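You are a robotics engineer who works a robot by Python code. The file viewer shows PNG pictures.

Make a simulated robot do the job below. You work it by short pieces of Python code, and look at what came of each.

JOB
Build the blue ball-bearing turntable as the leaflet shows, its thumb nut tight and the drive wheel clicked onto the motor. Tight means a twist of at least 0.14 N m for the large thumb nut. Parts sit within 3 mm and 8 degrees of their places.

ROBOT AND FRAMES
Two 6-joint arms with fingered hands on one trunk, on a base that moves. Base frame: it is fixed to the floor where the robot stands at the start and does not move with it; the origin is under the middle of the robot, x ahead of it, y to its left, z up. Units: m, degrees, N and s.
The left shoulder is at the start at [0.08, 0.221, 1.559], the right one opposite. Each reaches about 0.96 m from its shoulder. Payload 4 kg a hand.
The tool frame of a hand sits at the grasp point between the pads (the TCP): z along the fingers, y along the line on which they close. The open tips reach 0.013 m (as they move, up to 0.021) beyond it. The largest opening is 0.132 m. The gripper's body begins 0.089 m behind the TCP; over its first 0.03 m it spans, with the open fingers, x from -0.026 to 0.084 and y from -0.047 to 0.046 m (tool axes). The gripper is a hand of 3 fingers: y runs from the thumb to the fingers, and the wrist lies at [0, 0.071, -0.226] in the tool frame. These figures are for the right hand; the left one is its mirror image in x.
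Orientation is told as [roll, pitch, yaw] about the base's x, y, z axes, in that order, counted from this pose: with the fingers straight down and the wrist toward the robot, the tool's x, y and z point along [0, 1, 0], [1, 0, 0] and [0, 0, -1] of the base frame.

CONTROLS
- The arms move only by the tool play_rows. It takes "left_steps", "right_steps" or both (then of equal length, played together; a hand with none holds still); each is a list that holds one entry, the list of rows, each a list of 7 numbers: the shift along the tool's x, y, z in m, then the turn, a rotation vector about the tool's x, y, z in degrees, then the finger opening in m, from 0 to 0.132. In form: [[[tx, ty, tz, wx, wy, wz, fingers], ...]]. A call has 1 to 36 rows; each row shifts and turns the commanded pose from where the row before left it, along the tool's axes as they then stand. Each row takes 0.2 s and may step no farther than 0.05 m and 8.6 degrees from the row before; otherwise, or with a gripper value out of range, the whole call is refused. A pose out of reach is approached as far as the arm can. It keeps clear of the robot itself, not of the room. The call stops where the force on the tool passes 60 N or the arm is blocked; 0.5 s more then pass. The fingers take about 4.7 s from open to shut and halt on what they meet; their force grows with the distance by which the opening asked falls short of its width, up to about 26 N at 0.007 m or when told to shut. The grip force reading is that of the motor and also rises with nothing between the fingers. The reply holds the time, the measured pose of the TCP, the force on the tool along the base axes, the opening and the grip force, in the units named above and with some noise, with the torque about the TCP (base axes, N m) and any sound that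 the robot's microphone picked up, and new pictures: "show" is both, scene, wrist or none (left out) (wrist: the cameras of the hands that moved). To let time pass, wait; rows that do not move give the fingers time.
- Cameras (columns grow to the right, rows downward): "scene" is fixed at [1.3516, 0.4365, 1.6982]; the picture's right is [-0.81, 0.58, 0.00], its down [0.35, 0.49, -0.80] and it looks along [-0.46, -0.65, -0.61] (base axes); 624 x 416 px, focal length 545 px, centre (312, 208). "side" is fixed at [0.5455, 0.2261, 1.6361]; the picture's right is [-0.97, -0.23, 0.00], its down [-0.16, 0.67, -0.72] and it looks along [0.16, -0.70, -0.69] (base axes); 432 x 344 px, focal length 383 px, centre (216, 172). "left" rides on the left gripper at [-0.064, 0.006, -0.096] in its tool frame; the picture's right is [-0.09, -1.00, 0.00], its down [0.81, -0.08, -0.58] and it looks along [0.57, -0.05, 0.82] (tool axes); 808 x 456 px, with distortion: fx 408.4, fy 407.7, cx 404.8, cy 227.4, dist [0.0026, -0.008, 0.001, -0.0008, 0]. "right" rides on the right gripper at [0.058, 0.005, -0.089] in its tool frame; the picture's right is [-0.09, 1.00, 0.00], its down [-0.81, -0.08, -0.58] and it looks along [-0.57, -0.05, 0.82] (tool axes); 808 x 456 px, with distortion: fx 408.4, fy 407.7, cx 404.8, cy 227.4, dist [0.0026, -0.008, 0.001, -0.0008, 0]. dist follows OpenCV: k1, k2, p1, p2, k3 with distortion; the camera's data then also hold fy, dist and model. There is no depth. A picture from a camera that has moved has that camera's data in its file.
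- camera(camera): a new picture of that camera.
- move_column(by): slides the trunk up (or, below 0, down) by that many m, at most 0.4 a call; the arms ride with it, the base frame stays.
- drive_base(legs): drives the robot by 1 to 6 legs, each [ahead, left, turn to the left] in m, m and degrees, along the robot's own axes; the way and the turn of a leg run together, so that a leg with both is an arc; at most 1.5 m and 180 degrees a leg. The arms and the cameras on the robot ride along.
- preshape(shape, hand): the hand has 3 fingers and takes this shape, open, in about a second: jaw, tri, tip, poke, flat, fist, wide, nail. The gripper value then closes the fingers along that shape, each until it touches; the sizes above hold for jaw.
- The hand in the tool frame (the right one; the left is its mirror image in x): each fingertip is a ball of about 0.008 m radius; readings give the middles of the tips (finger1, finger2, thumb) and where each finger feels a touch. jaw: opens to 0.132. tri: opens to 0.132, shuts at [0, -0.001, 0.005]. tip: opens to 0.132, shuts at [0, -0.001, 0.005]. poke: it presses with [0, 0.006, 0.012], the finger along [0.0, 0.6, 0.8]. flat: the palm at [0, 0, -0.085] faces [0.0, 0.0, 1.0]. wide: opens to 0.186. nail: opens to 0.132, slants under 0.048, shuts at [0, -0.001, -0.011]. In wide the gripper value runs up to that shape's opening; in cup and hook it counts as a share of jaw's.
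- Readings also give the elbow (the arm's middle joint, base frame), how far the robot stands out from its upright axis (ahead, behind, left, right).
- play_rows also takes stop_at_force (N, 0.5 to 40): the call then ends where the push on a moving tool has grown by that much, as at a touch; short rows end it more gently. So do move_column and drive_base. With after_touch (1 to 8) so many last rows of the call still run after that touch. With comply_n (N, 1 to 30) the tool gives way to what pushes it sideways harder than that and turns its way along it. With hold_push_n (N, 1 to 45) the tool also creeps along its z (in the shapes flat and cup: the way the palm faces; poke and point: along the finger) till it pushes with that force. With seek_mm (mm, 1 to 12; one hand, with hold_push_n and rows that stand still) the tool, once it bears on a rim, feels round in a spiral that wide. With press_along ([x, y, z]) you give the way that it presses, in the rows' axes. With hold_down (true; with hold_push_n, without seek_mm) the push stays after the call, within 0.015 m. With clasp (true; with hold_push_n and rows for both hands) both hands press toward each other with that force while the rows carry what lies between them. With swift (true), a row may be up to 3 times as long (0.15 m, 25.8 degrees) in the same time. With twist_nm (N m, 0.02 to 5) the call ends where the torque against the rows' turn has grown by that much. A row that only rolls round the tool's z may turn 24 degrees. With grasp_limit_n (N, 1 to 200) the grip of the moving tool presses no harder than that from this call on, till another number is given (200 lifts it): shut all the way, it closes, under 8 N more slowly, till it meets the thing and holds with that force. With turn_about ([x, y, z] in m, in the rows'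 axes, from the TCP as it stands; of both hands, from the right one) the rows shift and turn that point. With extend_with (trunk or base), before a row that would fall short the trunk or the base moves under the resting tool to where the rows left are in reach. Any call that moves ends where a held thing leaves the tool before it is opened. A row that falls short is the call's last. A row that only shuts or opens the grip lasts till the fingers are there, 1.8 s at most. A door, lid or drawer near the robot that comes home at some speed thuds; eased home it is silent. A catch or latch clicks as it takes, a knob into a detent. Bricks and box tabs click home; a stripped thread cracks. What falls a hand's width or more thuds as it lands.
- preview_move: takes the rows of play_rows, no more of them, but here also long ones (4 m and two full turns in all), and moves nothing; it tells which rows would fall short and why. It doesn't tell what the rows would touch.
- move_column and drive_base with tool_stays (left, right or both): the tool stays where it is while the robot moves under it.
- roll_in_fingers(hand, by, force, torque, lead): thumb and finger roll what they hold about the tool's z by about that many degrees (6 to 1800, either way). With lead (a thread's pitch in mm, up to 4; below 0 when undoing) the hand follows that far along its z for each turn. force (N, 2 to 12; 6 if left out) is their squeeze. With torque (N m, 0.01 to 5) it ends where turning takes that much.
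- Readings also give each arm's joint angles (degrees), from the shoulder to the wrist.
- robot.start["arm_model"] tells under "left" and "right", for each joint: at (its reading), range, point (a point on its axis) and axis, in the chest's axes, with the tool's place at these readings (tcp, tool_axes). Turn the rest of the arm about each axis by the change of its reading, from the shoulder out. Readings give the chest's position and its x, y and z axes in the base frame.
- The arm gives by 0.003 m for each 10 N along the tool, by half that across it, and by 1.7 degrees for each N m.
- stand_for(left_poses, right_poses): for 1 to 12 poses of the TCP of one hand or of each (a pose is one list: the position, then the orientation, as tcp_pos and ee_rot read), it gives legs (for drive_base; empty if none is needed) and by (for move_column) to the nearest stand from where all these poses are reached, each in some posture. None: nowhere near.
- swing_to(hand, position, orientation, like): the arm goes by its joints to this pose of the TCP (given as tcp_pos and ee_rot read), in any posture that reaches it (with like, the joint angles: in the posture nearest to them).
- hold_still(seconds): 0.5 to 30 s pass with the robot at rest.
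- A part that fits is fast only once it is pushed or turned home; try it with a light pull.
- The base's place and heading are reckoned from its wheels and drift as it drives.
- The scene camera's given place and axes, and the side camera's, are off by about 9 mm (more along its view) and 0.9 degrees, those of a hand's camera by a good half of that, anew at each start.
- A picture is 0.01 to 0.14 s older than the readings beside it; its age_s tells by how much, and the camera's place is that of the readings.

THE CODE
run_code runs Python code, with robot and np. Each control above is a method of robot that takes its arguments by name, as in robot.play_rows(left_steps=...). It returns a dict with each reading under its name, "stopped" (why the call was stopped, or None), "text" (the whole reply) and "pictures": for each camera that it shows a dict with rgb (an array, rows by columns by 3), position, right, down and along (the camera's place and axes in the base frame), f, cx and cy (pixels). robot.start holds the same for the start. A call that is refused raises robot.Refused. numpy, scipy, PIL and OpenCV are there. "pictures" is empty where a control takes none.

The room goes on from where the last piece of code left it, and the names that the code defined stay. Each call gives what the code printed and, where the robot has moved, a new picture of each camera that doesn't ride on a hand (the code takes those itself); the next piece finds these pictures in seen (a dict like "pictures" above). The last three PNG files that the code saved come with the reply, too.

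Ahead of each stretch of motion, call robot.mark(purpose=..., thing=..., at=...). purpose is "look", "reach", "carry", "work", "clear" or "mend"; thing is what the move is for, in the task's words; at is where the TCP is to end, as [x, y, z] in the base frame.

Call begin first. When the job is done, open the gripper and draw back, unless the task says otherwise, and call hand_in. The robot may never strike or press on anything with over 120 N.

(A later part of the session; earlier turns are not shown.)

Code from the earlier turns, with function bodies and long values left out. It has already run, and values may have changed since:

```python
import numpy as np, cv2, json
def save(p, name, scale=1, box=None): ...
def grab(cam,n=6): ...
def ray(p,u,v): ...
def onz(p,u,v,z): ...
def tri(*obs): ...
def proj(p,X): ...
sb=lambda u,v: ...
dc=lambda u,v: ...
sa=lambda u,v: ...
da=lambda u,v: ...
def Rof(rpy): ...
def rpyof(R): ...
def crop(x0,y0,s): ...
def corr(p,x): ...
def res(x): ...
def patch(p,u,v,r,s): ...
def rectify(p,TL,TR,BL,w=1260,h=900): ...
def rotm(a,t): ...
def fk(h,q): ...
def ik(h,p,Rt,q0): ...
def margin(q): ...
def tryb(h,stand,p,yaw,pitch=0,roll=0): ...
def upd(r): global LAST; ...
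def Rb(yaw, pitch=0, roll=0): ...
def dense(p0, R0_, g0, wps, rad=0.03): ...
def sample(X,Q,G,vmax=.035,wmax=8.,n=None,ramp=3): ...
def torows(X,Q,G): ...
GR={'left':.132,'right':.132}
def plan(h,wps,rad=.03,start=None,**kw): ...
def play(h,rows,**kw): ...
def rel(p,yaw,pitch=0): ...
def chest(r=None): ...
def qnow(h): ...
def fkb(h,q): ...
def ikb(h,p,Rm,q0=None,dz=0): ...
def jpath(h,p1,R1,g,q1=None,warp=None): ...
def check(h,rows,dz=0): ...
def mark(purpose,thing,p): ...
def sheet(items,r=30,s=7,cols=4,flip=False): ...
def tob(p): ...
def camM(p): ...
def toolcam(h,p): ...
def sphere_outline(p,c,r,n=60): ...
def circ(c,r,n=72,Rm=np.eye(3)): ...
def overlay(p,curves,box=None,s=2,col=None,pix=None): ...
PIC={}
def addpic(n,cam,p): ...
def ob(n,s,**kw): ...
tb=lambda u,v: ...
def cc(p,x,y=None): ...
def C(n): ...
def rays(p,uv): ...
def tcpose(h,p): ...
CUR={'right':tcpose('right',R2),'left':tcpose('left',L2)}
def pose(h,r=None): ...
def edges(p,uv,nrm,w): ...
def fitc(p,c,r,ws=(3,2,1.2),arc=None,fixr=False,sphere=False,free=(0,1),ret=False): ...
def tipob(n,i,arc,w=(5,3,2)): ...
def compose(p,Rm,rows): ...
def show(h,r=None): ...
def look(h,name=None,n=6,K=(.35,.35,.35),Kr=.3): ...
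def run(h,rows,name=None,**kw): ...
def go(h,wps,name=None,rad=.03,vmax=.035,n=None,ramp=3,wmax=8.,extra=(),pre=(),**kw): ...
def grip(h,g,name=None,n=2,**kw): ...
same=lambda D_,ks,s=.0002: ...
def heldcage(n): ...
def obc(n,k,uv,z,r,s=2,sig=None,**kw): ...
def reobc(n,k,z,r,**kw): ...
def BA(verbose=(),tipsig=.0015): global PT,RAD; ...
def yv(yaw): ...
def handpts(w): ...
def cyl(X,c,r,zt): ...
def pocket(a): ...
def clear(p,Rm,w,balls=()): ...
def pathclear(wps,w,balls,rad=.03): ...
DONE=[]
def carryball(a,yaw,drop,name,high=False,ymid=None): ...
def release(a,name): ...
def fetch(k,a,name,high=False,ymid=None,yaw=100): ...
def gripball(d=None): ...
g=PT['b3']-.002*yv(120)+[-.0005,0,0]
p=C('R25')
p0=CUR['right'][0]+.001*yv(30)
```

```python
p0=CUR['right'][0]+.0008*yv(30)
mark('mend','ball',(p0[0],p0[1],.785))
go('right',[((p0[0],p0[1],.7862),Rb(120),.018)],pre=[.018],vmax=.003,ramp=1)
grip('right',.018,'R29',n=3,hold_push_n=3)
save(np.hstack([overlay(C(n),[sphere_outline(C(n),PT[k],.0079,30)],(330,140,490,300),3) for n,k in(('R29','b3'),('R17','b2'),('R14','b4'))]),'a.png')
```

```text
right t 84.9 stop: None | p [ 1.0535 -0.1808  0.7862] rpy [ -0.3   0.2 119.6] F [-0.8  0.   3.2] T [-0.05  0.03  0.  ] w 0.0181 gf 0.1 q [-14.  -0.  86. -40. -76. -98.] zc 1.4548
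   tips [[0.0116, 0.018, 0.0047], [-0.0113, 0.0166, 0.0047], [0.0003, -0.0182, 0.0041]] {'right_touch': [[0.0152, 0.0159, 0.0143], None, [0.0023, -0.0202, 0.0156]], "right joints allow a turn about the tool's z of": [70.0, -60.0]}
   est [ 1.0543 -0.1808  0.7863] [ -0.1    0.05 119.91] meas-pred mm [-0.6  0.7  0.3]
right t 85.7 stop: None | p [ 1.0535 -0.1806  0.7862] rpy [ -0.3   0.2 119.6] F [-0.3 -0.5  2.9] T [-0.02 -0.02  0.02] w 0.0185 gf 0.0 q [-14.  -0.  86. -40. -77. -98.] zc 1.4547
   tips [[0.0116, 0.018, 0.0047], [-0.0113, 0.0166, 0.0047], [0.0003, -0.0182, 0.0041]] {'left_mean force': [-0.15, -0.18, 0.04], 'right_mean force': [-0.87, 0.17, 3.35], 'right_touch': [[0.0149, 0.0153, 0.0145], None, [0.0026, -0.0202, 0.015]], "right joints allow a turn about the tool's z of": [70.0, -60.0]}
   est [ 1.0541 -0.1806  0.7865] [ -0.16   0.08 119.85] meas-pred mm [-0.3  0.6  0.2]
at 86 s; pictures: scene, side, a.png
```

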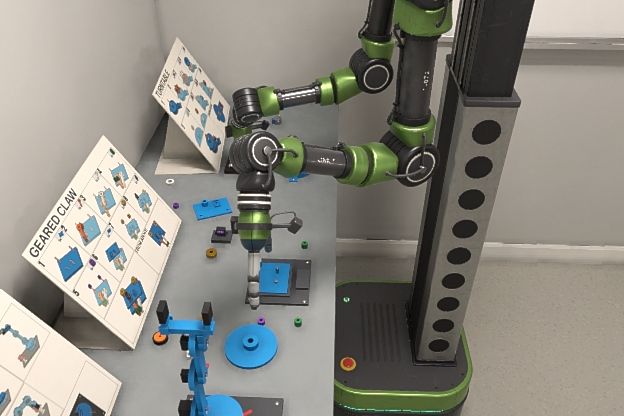

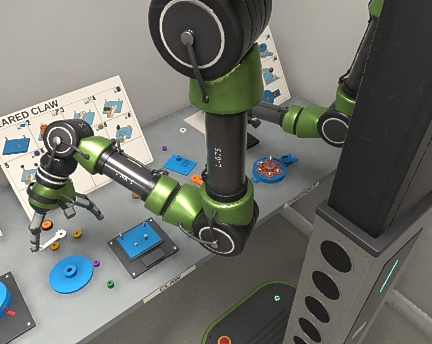

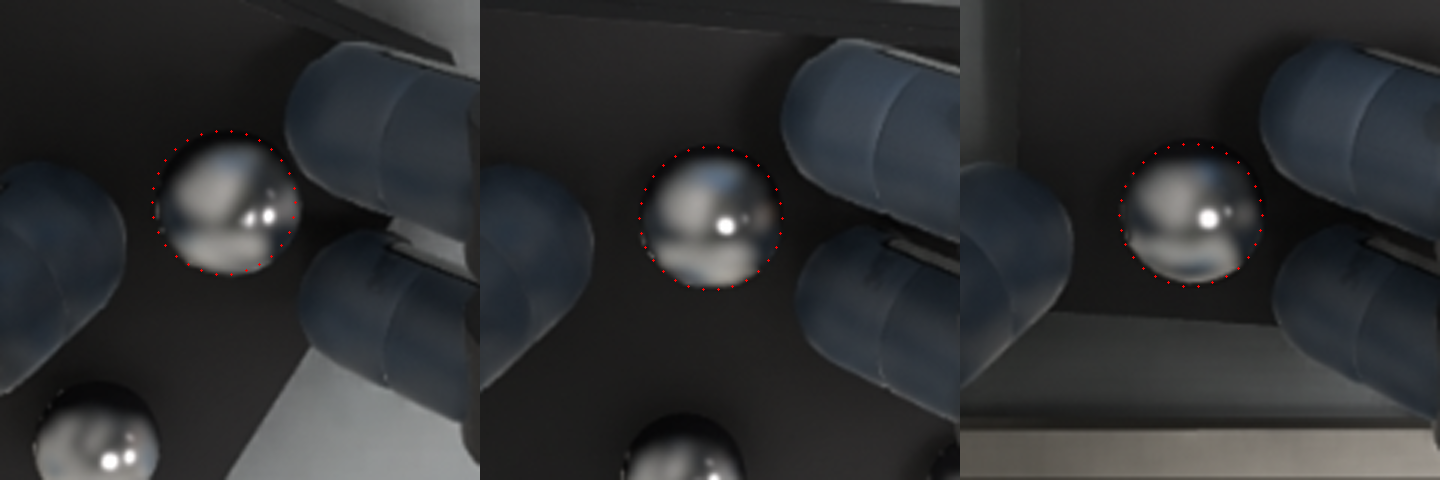

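```python
grip('right',0,'R30',n=2,grasp_limit_n=3,hold_push_n=3)
p0=CUR['right'][0]
mark('carry','ball',pocket(255)+[0,0,.02])
go('right',[((p0[0],p0[1],p0[2]+.006),None,0)],'R31',vmax=.0015,ramp=2)
save(np.hstack([overlay(C(n),[sphere_outline(C(n),PT['b3'],.0079,30)],(330,140,490,300),3) for n in('R30','R31','R12')]),'a.png')
```

```text
right t 87.6 stop: None | p [ 1.0535 -0.1806  0.7862] rpy [ -0.3   0.1 119.6] F [ 0.4 -1.3  4.2] T [-0.02  0.04  0.01] w 0.0067 gf 3.3 q [-14.  -0.  86. -40. -77. -98.] zc 1.4548
   tips [[0.012, 0.0107, 0.0045], [-0.0118, 0.0086, 0.0046], [0.0004, -0.0125, 0.0041]] {'left_mean force': [0.14, -0.46, -0.14], 'right_mean force': [-0.04, -0.65, 2.53], 'right_touch': [[0.0088, 0.0078, 0.0097], [-0.0062, 0.0059, 0.0053], [0.0004, -0.0077, 0.0096]], "right joints allow a turn about the tool's z of": [70.0, -60.0]}
   est [ 1.0541 -0.1804  0.7865] [ -0.2    0.08 119.81] meas-pred mm [-0.2  0.4  0. ]
right t 89.2 stop: None | p [ 1.055  -0.1813  0.7906] rpy [ -0.3   0.1 119.6] F [-0.1 -0.1  0.5] T [-0.   -0.03  0.03] w 0.005 gf 3.2 q [-14.  -1.  87. -40. -77. -99.] zc 1.4547
   tips [[0.0115, 0.0088, 0.0052], [-0.0119, 0.0082, 0.0047], [0.0002, -0.0104, 0.0031]] {'right_touch': [[0.0057, 0.0059, 0.0098], [-0.0064, 0.0057, 0.0101], [0.0011, -0.0035, 0.0084]], "right joints allow a turn about the tool's z of": [70.0, -60.0]}
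   est [ 1.0546 -0.1807  0.7901] [ -0.23   0.08 119.77] meas-pred mm [ 1.6 -0.8 -2.4]
at 89 s; pictures: scene, side, a.png
```

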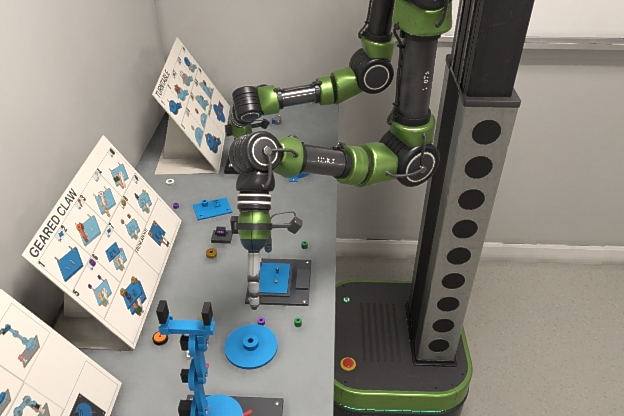

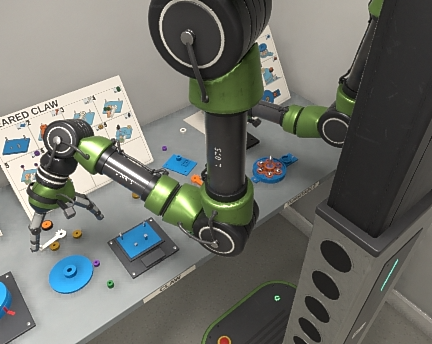

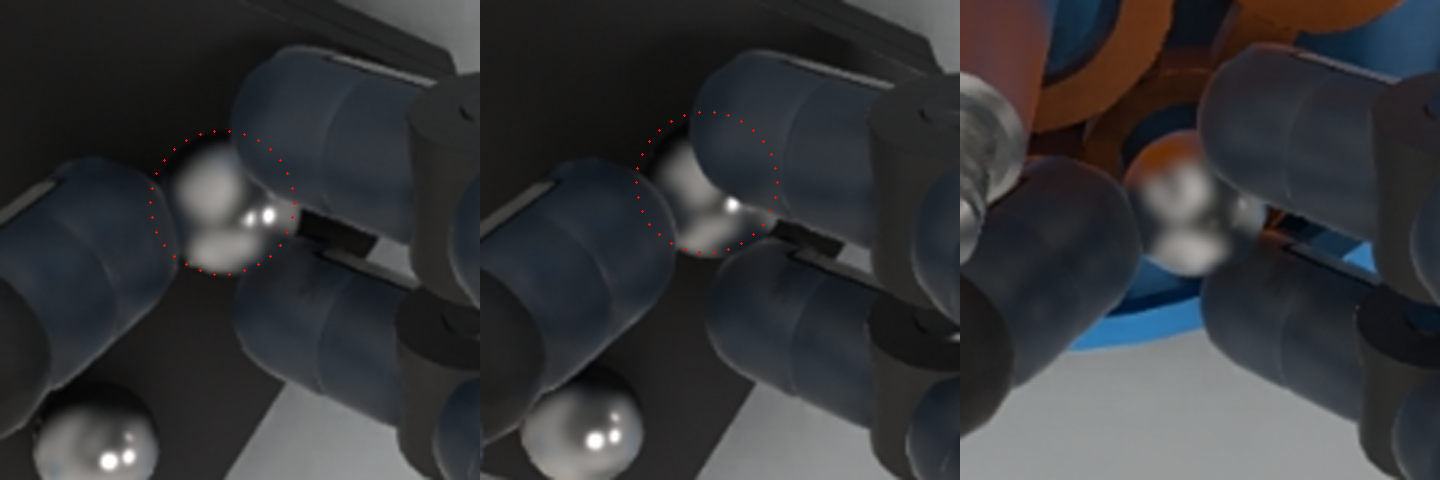

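```python
r=upd(robot.hold_still(seconds=1));show('right');look('right','R32')
save(np.vstack([np.hstack([overlay(C(n),[],(350,160,470,260),4) for n in ns]) for ns in(('R11','R12','R15'),('R30','R31','R32'))]),'a.png')
```

```text
right t 90.2 stop: None | p [ 1.055  -0.1814  0.7909] rpy [ -0.3   0.1 119.6] F [-0.9 -1.8  1.2] T [0.02 0.02 0.01] w 0.005 gf 3.5 q [-14.  -1.  87. -40. -77. -99.] zc 1.4547
   tips [[0.0115, 0.0088, 0.0052], [-0.0119, 0.0082, 0.0047], [0.0002, -0.0104, 0.0031]] {'left_mean force': [0.13, -0.12, 0.02], 'right_mean force': [-0.24, -0.48, 0.31], 'right_touch': [[0.006, 0.0064, 0.0099], [-0.006, 0.0055, 0.0097], [-0.0001, -0.0044, 0.0082]]}
   est [ 1.055  -0.1809  0.7902] [ -0.24   0.08 119.74] meas-pred mm [ 1.  -0.6  0.3]
at 90 s; pictures: scene, side, a.png
```

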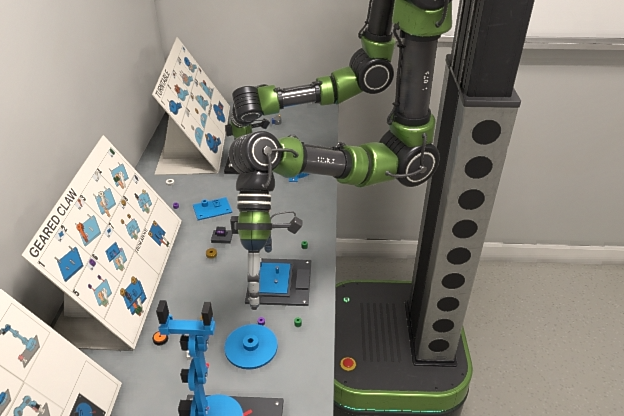

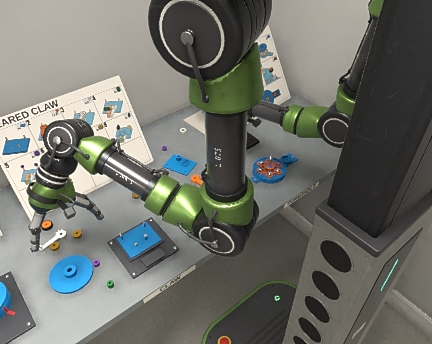

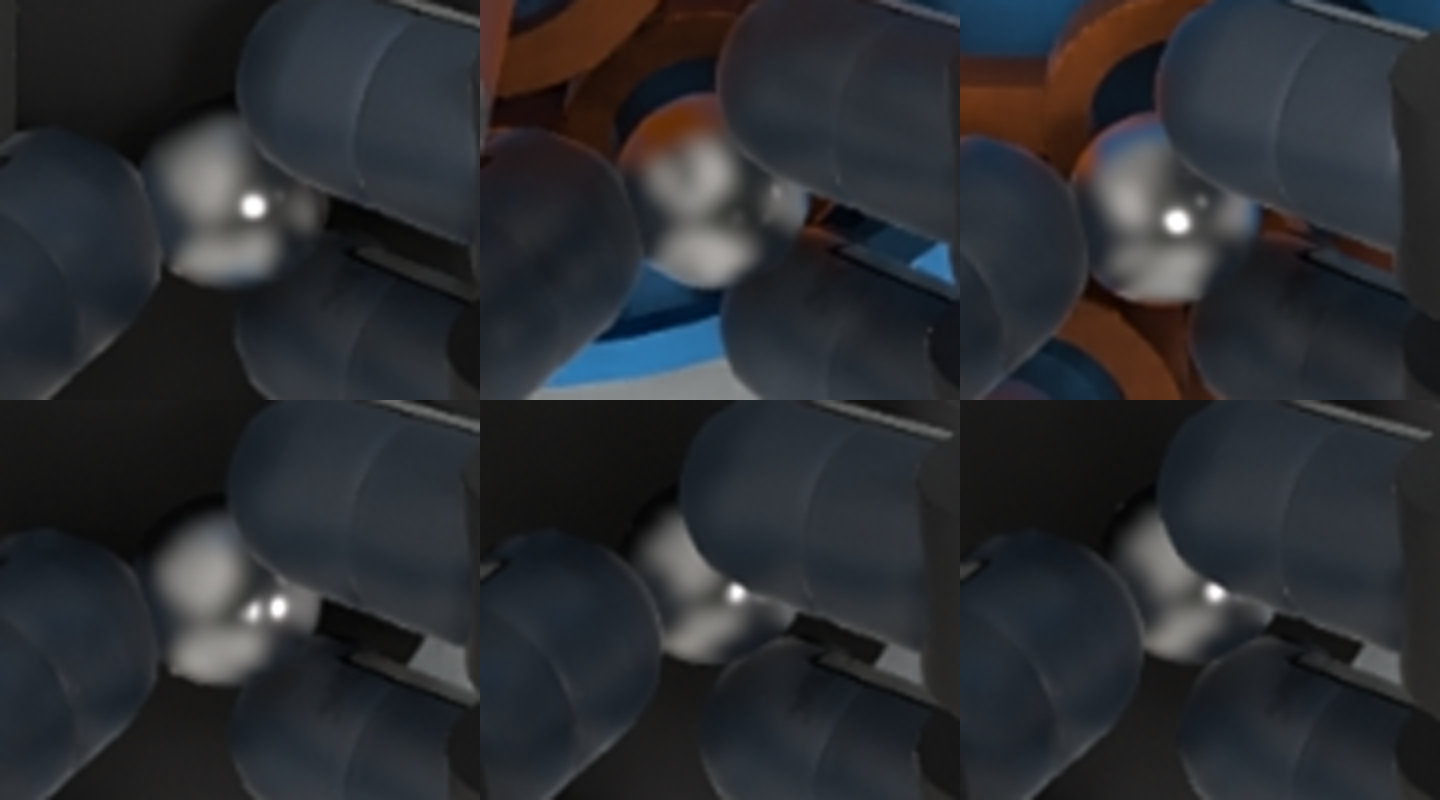

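```python
g=PT['b3']-.0018*yv(100)+[.0003,0,0]
mark('mend','ball',(g[0],g[1],.786))
go('right',[((g[0],g[1],.789),Rb(100),.02),((g[0],g[1],.7862),Rb(100),.02)],'R33',pre=[.02],vmax=.002,ramp=1,rad=.001)
save(np.hstack([overlay(C(n),[sphere_outline(C(n),PT[k],.0079,30)],(330,140,490,300),3) for n,k in(('R33','b3'),('R17','b2'),('R14','b4'))]),'a.png')
```

```text
right t 92.5 stop: None | p [ 1.0528 -0.1824  0.7886] rpy [ -0.1  -0.1 100. ] F [ 0.8 -0.2  0.3] T [ 0.   -0.02 -0.04] w 0.0189 gf 0.1 q [-15.   3.  82. -40. -89. -83.] zc 1.4547
   tips [[0.0126, 0.0174, 0.0061], [-0.0128, 0.0174, 0.0044], [-0.0001, -0.0192, 0.0042]] {"right joints allow a turn about the tool's z of": [50.0, -80.0]}
   est [ 1.0534 -0.1819  0.7866] [ -0.02  -0.03 100.  ] meas-pred mm [-0.8  0.   1.2]
at 92 s; pictures: scene, side, a.png
```

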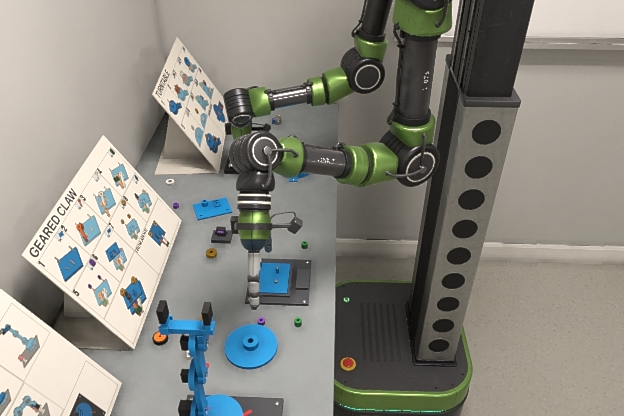

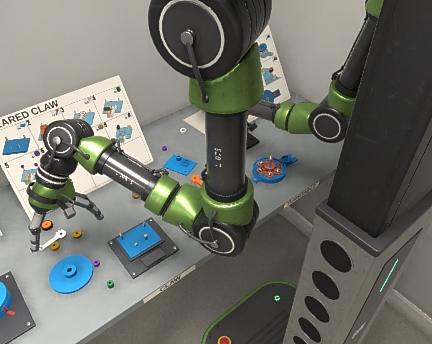

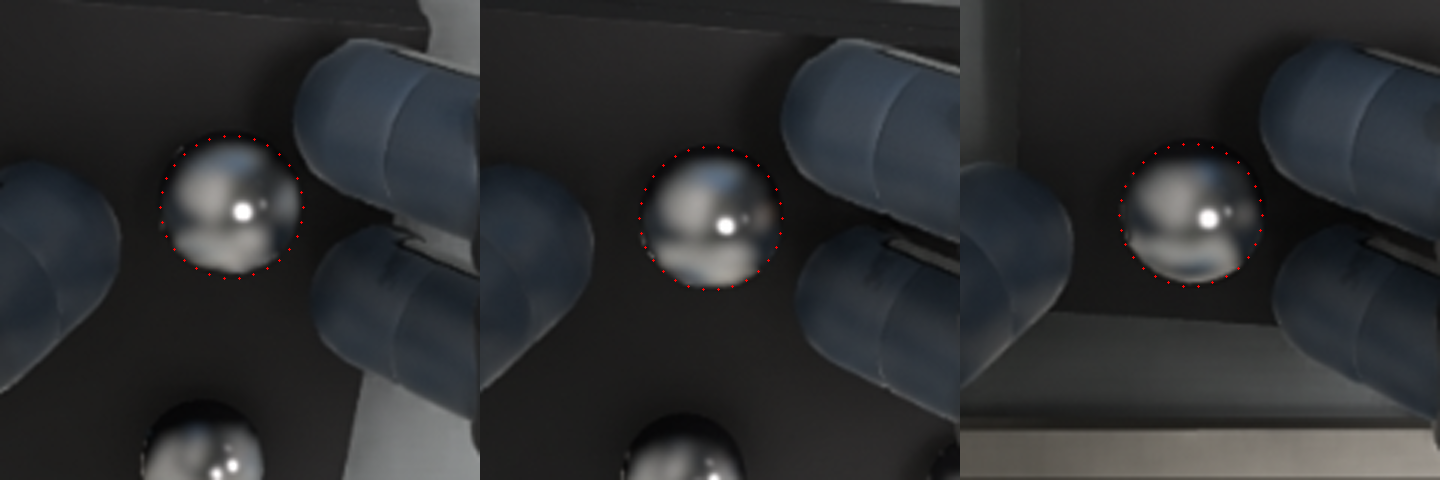

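```python
d=CUR['right'][1].T@np.array([-.0005,0,-.0013])
run('right',[[*map(float,d),0,0,0,.02],[0,0,0,0,0,0,.02],[0,0,0,0,0,0,0]],'R34',grasp_limit_n=5)
mark('carry','ball',pocket(255)+[0,0,.02])
run('right',[[0,0,-.006,0,0,0,0],[0,0,-.008,0,0,0,0]],'R35')
save(np.hstack([overlay(C(n),[sphere_outline(C(n),PT['b3'],.0079,30)],(330,140,490,300),3) for n in('R34','R35','R12')]),'a.png')
```

```text
right t 94.2 stop: None | p [ 1.0513 -0.1827  0.7868] rpy [ -0.1  -0.1 100. ] F [-0.5 -0.2  1.4] T [-0.   -0.03 -0.01] w 0.0038 gf 4.5 q [-15.   3.  82. -40. -89. -83.] zc 1.4547
   tips [[0.0121, 0.0089, 0.0047], [-0.0126, 0.0113, 0.0075], [0.0001, -0.0122, 0.0037]] {'left_mean force': [0.14, 0.13, -0.1], 'right_mean force': [-0.2, -0.27, 0.77], 'right_touch': [[0.0054, 0.0061, 0.0064], [-0.0063, 0.0066, 0.0074], [0.0002, -0.0049, 0.0064]], "right joints allow a turn about the tool's z of": [50.0, -80.0]}
   est [ 1.0527 -0.1819  0.7857] [ -0.05  -0.05 100.  ] meas-pred mm [-0.4 -0.   1. ]
right t 95.1 stop: None | p [ 1.0521 -0.1824  0.8009] rpy [ -0.1  -0.1 100. ] F [-0.1 -1.  -0.2] T [-0.03 -0.04  0.  ] w 0.002 gf 4.8 q [-15.   3.  85. -40. -91. -84.] zc 1.4547
   tips [[0.0127, 0.0076, 0.004], [-0.0113, 0.0091, 0.0048], [-0.0003, -0.0081, 0.0031]] {'right_touch': [[0.0065, 0.0049, 0.0129], [-0.007, 0.0068, 0.0137], [-0.0001, -0.0034, 0.008]], "right joints allow a turn about the tool's z of": [40.0, -80.0]}
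   est [ 1.0526 -0.1817  0.7999] [ -0.05  -0.07 100.01] meas-pred mm [-0.3  0.6  0.6]
at 95 s; pictures: scene, side, a.png
```

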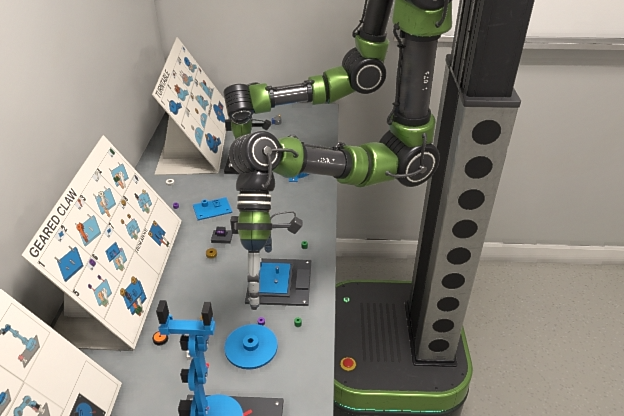

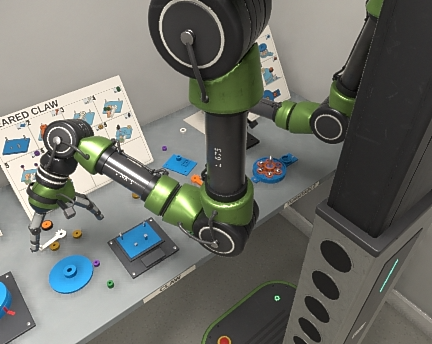

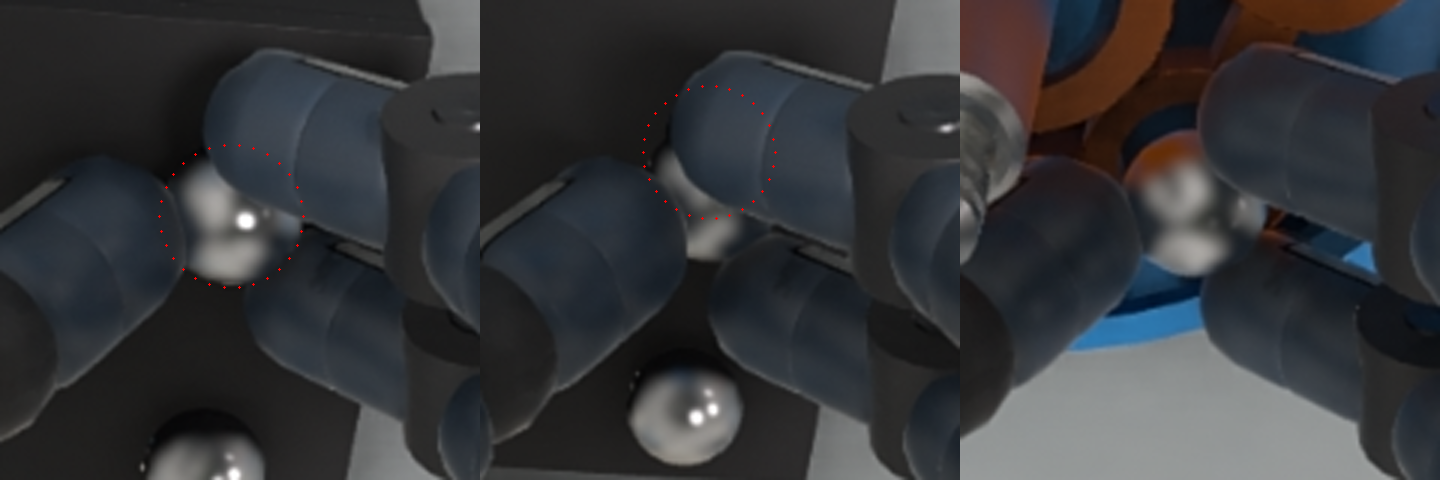

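```python
r=upd(robot.hold_still(seconds=2));show('right');look('right','R36')
save(np.hstack([overlay(C(n),[sphere_outline(C(n),PT[k],.0079,30) for k in('b3','b6')],(340,140,480,310),5) for n in('R35','R36')]),'a.png')
print(np.abs(PIC['R35']['rgb'][180:235,380:440].astype(float)-PIC['R36']['rgb'][180:235,380:440]).max())
```

```text
right t 97.1 stop: None | p [ 1.0521 -0.1825  0.8011] rpy [  0.   -0.1 100. ] F [-0.2 -0.  -0.3] T [0.   0.03 0.02] w 0.002 gf 4.9 q [-15.   3.  85. -40. -91. -84.] zc 1.4547
   tips [[0.0127, 0.0076, 0.004], [-0.0113, 0.0091, 0.0048], [-0.0003, -0.0081, 0.0031]] {'left_mean force': [0.12, -0.18, 0.14], 'right_mean force': [0.05, 0.03, -0.35], 'right_touch': [[0.0073, 0.0052, 0.013], [-0.0064, 0.0071, 0.0132], [0.0005, -0.0037, 0.0077]]}
   est [ 1.0526 -0.1816  0.8001] [ -0.03  -0.08 100.01] meas-pred mm [-0.1  0.3  0.6]
32.0
at 97 s; pictures: scene, side, a.png
```

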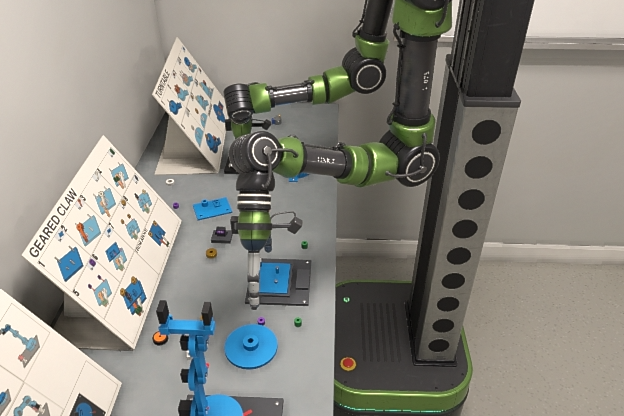

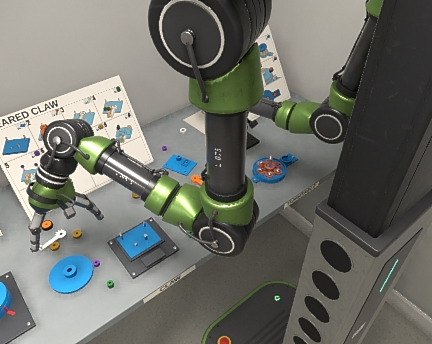

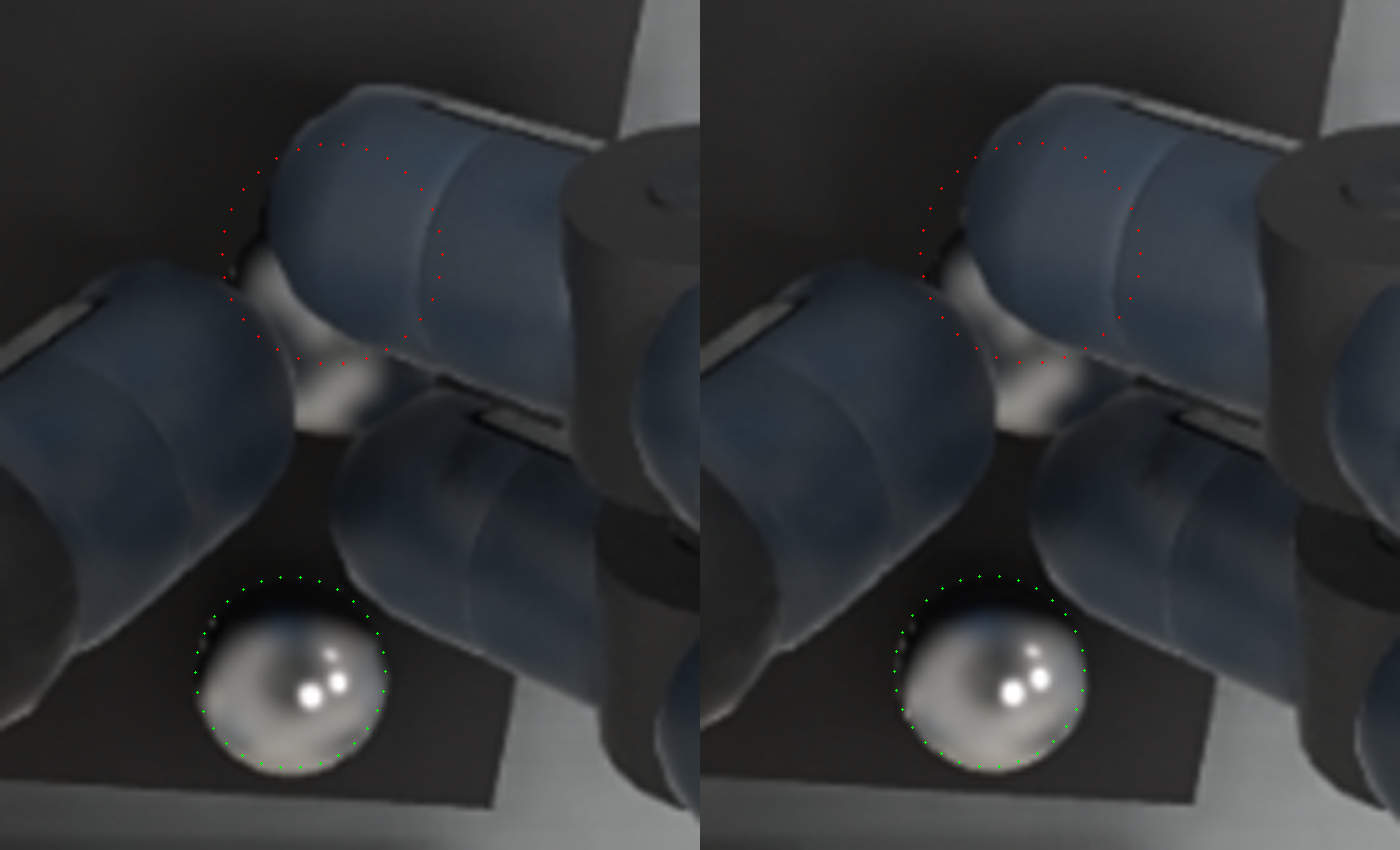

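```python
BT=np.array([.0003,.0025,.0135])
p0=CUR['right'][0];pe=pocket(315)+[0,0,.007]-Rb(63)@BT
via=pe+.012*yv(335);via[2]=.818
wps=[((p0[0]-.01,p0[1]-.003,.812),None,0),(via,Rb(65),0),(pe,Rb(63),0)]
m=pathclear(wps,.005,DONE,.012);assert m['post']>.004 and min(m.values())>0
mark('carry','ball',pe)
go('right',wps,'R37',rad=.012,vmax=.013,ramp=4)
def viewcage(name):
    p=C(name);save(overlay(p,[circ(PT['post'],.003,20),circ(PT['rim'],.0501)]+[circ([*pocket(b)[:2],.7782],.0084,24) for b in range(15,360,60)],(220,30,600,330),4),'a.png')
viewcage('R37')
```

```text
clearance {'post': np.float64(0.0045), 'hub': np.float64(0.0019), 'plate': np.float64(0.0102), 'ball': np.float64(0.011)}
right t 98.7 stop: stopped in row 6 (right hand): the held thing left the tool; the commanded pose is now the measured one | p [ 1.0161 -0.1965  0.8129] rpy [-0.1 -0.1 91.6] F [-0.5 -0.   1.2] T [ 0.   -0.02  0.01] w 0.0012 gf 5.3 q [-14.  -2.  92. -39. -98. -80.] zc 1.4547
   tips [[0.012, 0.0039, 0.0037], [-0.0121, 0.0053, 0.0043], [0.0006, -0.0068, 0.0015]] {"right joints allow a turn about the tool's z of": [30.0, -80.0]}
   est [ 1.0165 -0.1959  0.8129] [-0.11 -0.11 91.65] meas-pred mm [91.  28.  10.2]
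at 99 s; pictures: scene, side, a.png
```

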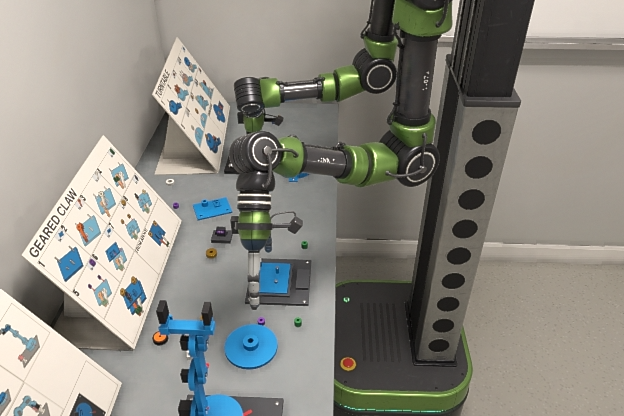

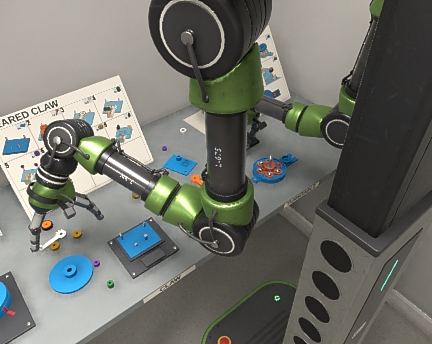

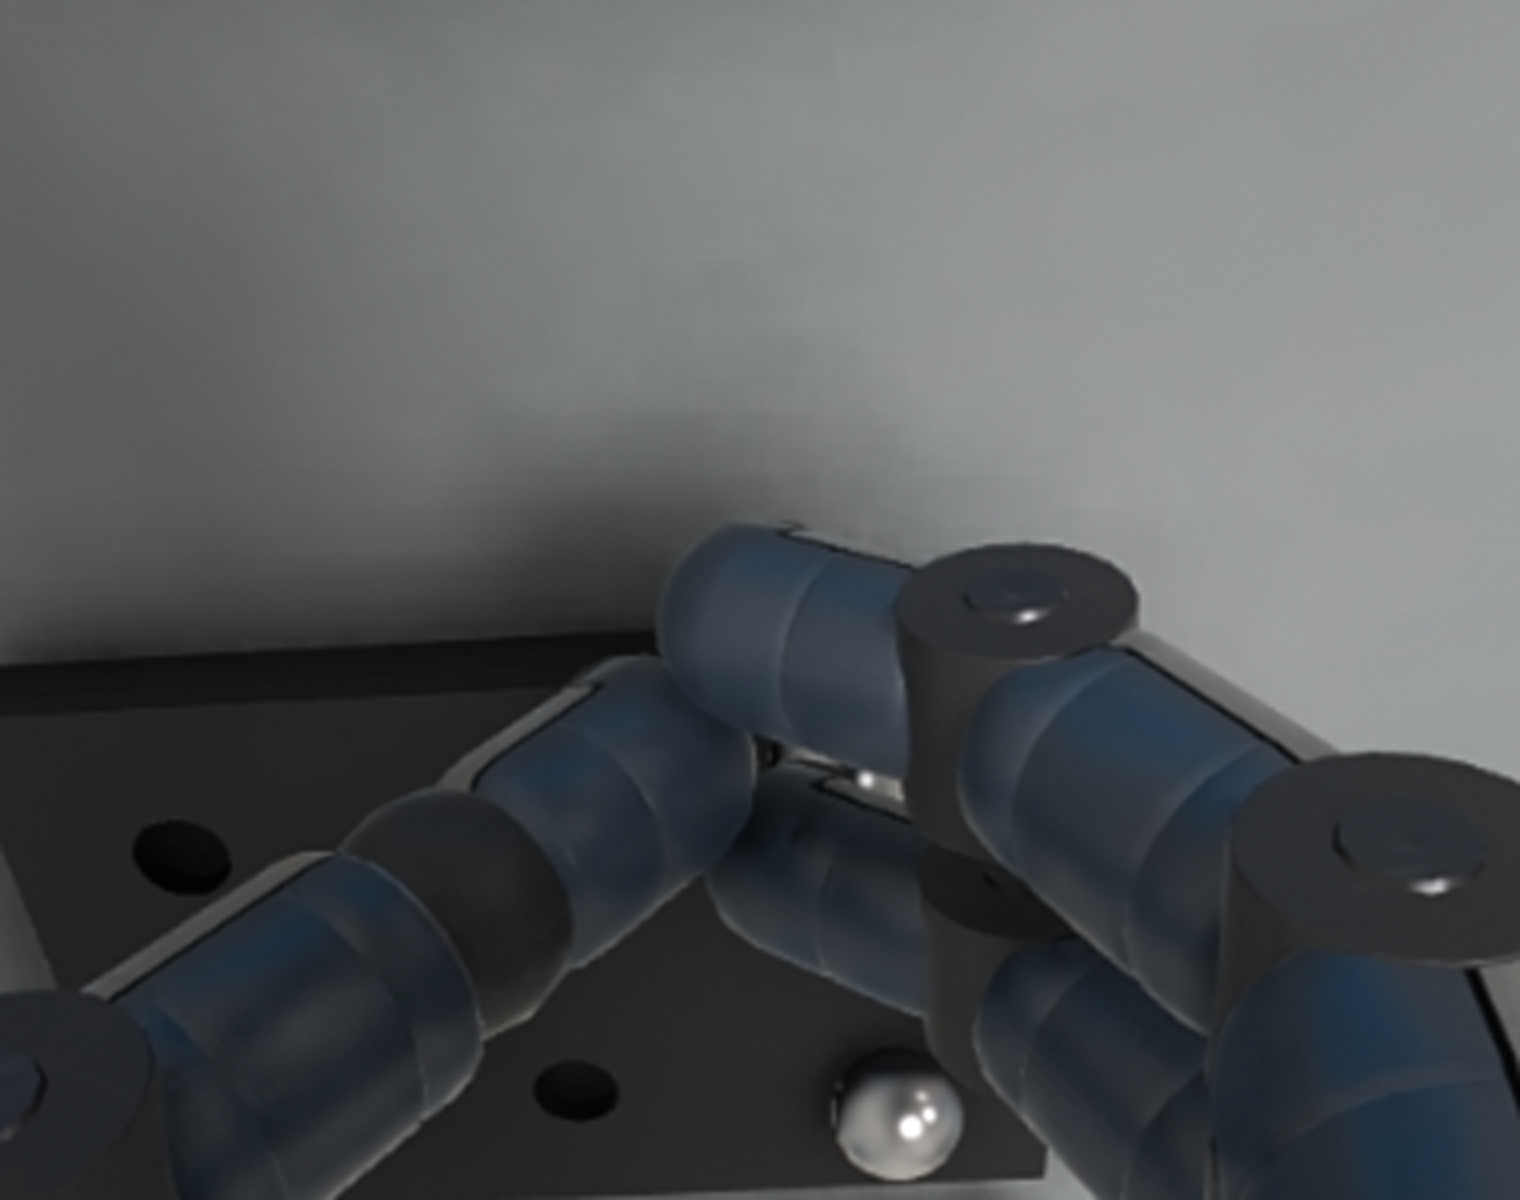

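```python
mark('mend','ball',(1.045,-.183,.786))
r=upd(robot.preshape(shape='nail',hand='right'));show('right');look('right','R38');GR['right']=r['right_gripper_width']
p=C('R38');save(overlay(p,[sphere_outline(p,PT[k],.008,24) for k in('b3','b6')]),'a.png')
```

```text
right t 99.6 stop: None | p [ 1.016  -0.1966  0.8128] rpy [ 0.   0.  91.5] F [-0.1 -0.2  0.1] T [0.02 0.   0.  ] w 0.1311 gf 0.1 q [-14.  -2.  92. -39. -98. -80.] zc 1.4547
   tips [[0.0115, 0.0701, 0.0075], [-0.0125, 0.0711, 0.0079], [-0.0004, -0.073, 0.0054]] {}
   est [ 1.0165 -0.1959  0.8128] [-0.08 -0.09 91.63] meas-pred mm [-0.  -0.1 -0.1]
at 100 s; pictures: scene, side, a.png
```

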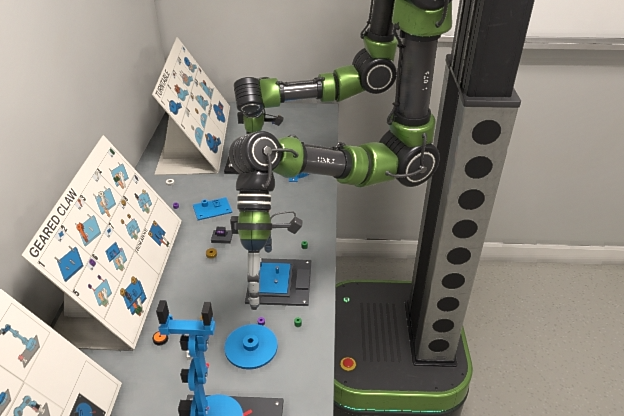

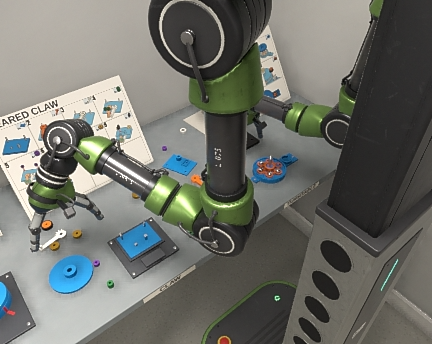

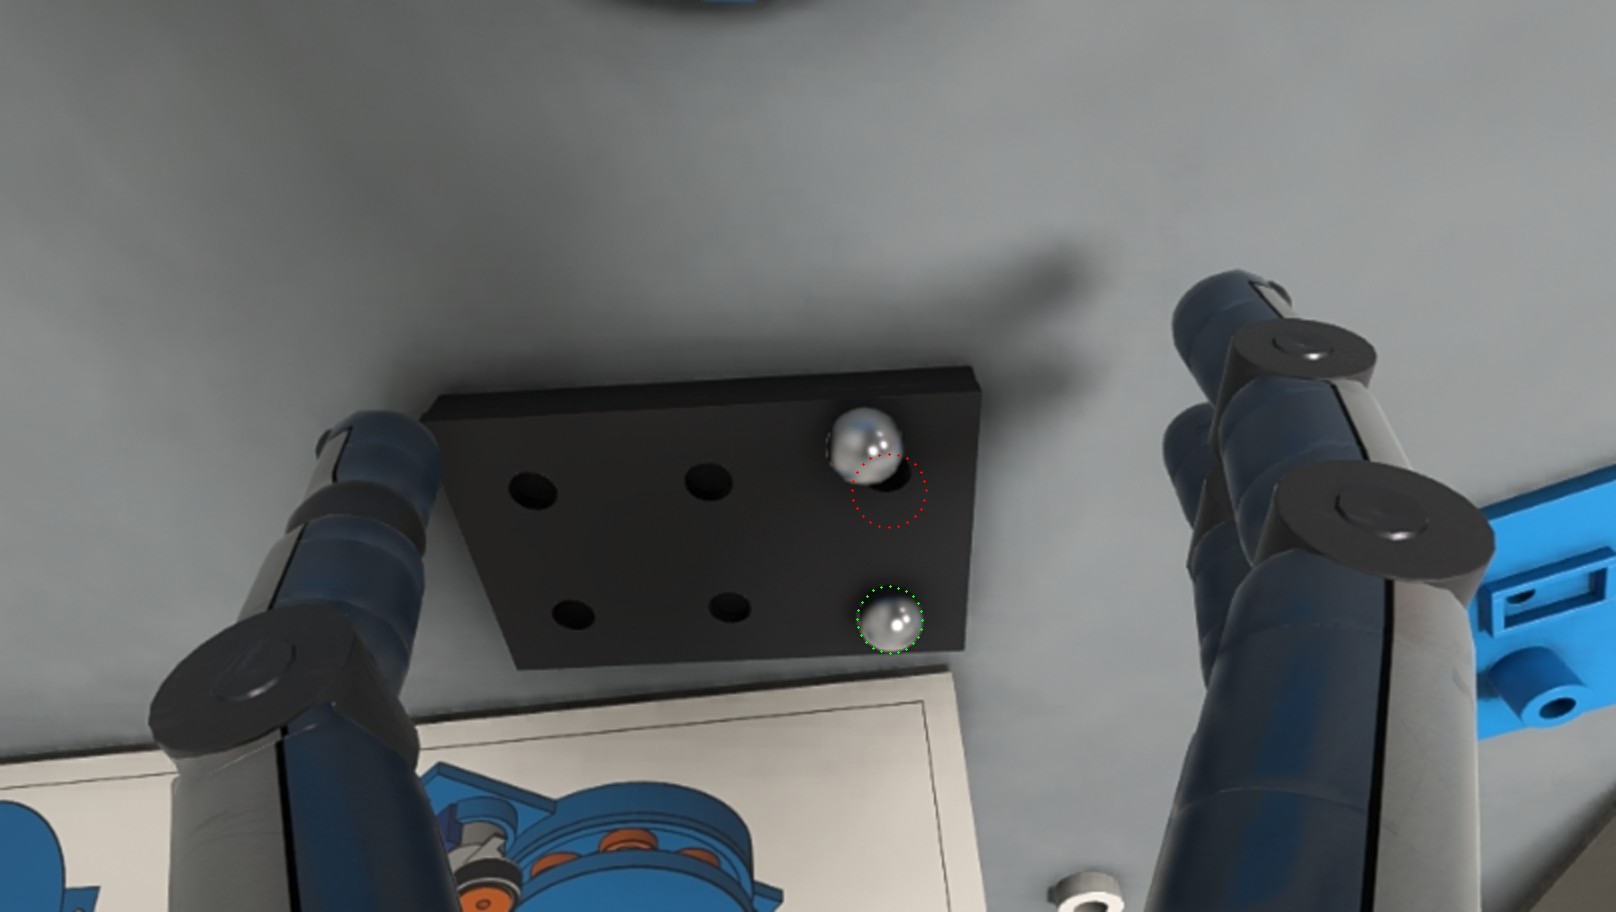

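```python
p=C('R38');c,r_,e,m=fitc(p,onz(p,432,222.5,.7793),.008,sphere=True,fixr=True,arc=[(160,390)]);print(c,e)
B5=c
go('right',[((c[0],c[1]-.002,.803),Rb(92),.026)],'R39',n=12,ramp=3,extra=[.026])
p=C('R39');save(overlay(p,[sphere_outline(p,B5,.008,24)]),'a.png')
```

```text
[ 1.0391 -0.1853  0.7793] 0.33
right t 103.1 stop: None | p [ 1.0378 -0.1866  0.8042] rpy [ 0.  0. 92.] F [0.6 0.1 1.4] T [0.04 0.   0.  ] w 0.0258 gf 0.1 q [-14.   2.  86. -39. -96. -79.] zc 1.4547
   tips [[0.0119, 0.0214, -0.0109], [-0.0133, 0.0203, -0.0112], [0.0002, -0.0222, -0.0122]] {"right joints allow a turn about the tool's z of": [30.0, -80.0]}
   est [ 1.0389 -0.1869  0.8034] [-0.01 -0.01 92.01] meas-pred mm [-0.5  1.   1.2]
at 103 s; pictures: scene, side, a.png
```

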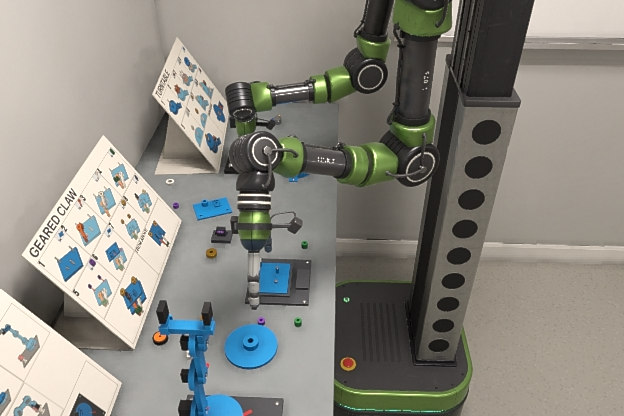

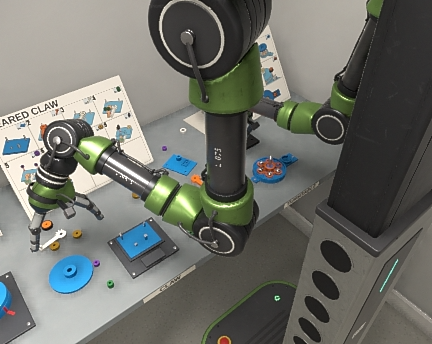

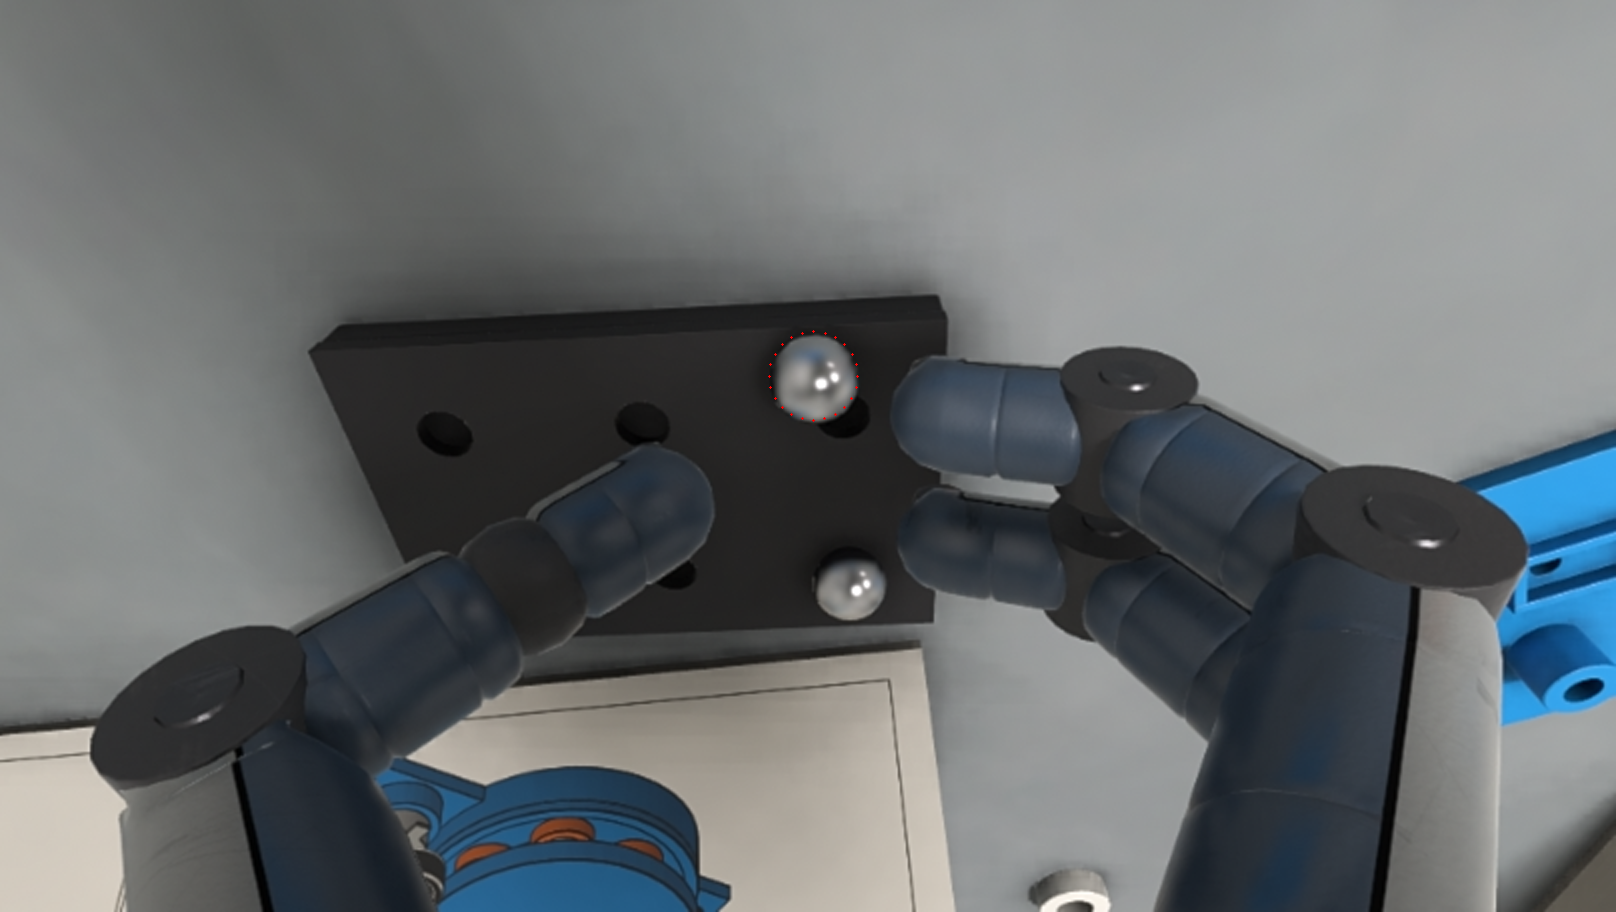

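```python
p0=CUR['right'][0];x,y=p0[0]+.0005,p0[1]
go('right',[((x,y,.766),Rb(92),.024)],'R40',vmax=.005,ramp=3,stop_at_force=2.5)
p=C('R40');save(overlay(p,[sphere_outline(p,B5,.008,24)],(300,150,520,330),5),'a.png')
```

```text
right t 105.8 stop: stopped in row 11 (right hand): the force on the tool changed by as much as was asked; the commanded pose now lies on the row's line, as far along as the tool got | p [ 1.0402 -0.1866  0.7704] rpy [ 0.  0. 92.] F [-0.1 -0.1  0.6] T [-0.05 -0.    0.02] w 0.0239 gf 0.1 q [-14.   3.  79. -39. -92. -75.] zc 1.4547
   tips [[0.0123, 0.0196, -0.0107], [-0.0118, 0.0193, -0.0112], [0.0008, -0.021, -0.0126]] {'right_touch': [None, None, [-0.001, -0.02, -0.0013]], "right joints allow a turn about the tool's z of": [50.0, -80.0]}
   est [ 1.0398 -0.1868  0.7704] [-0.    0.   92.01] meas-pred mm [1.1 0.3 4.4]
at 106 s; pictures: scene, side, a.png
```

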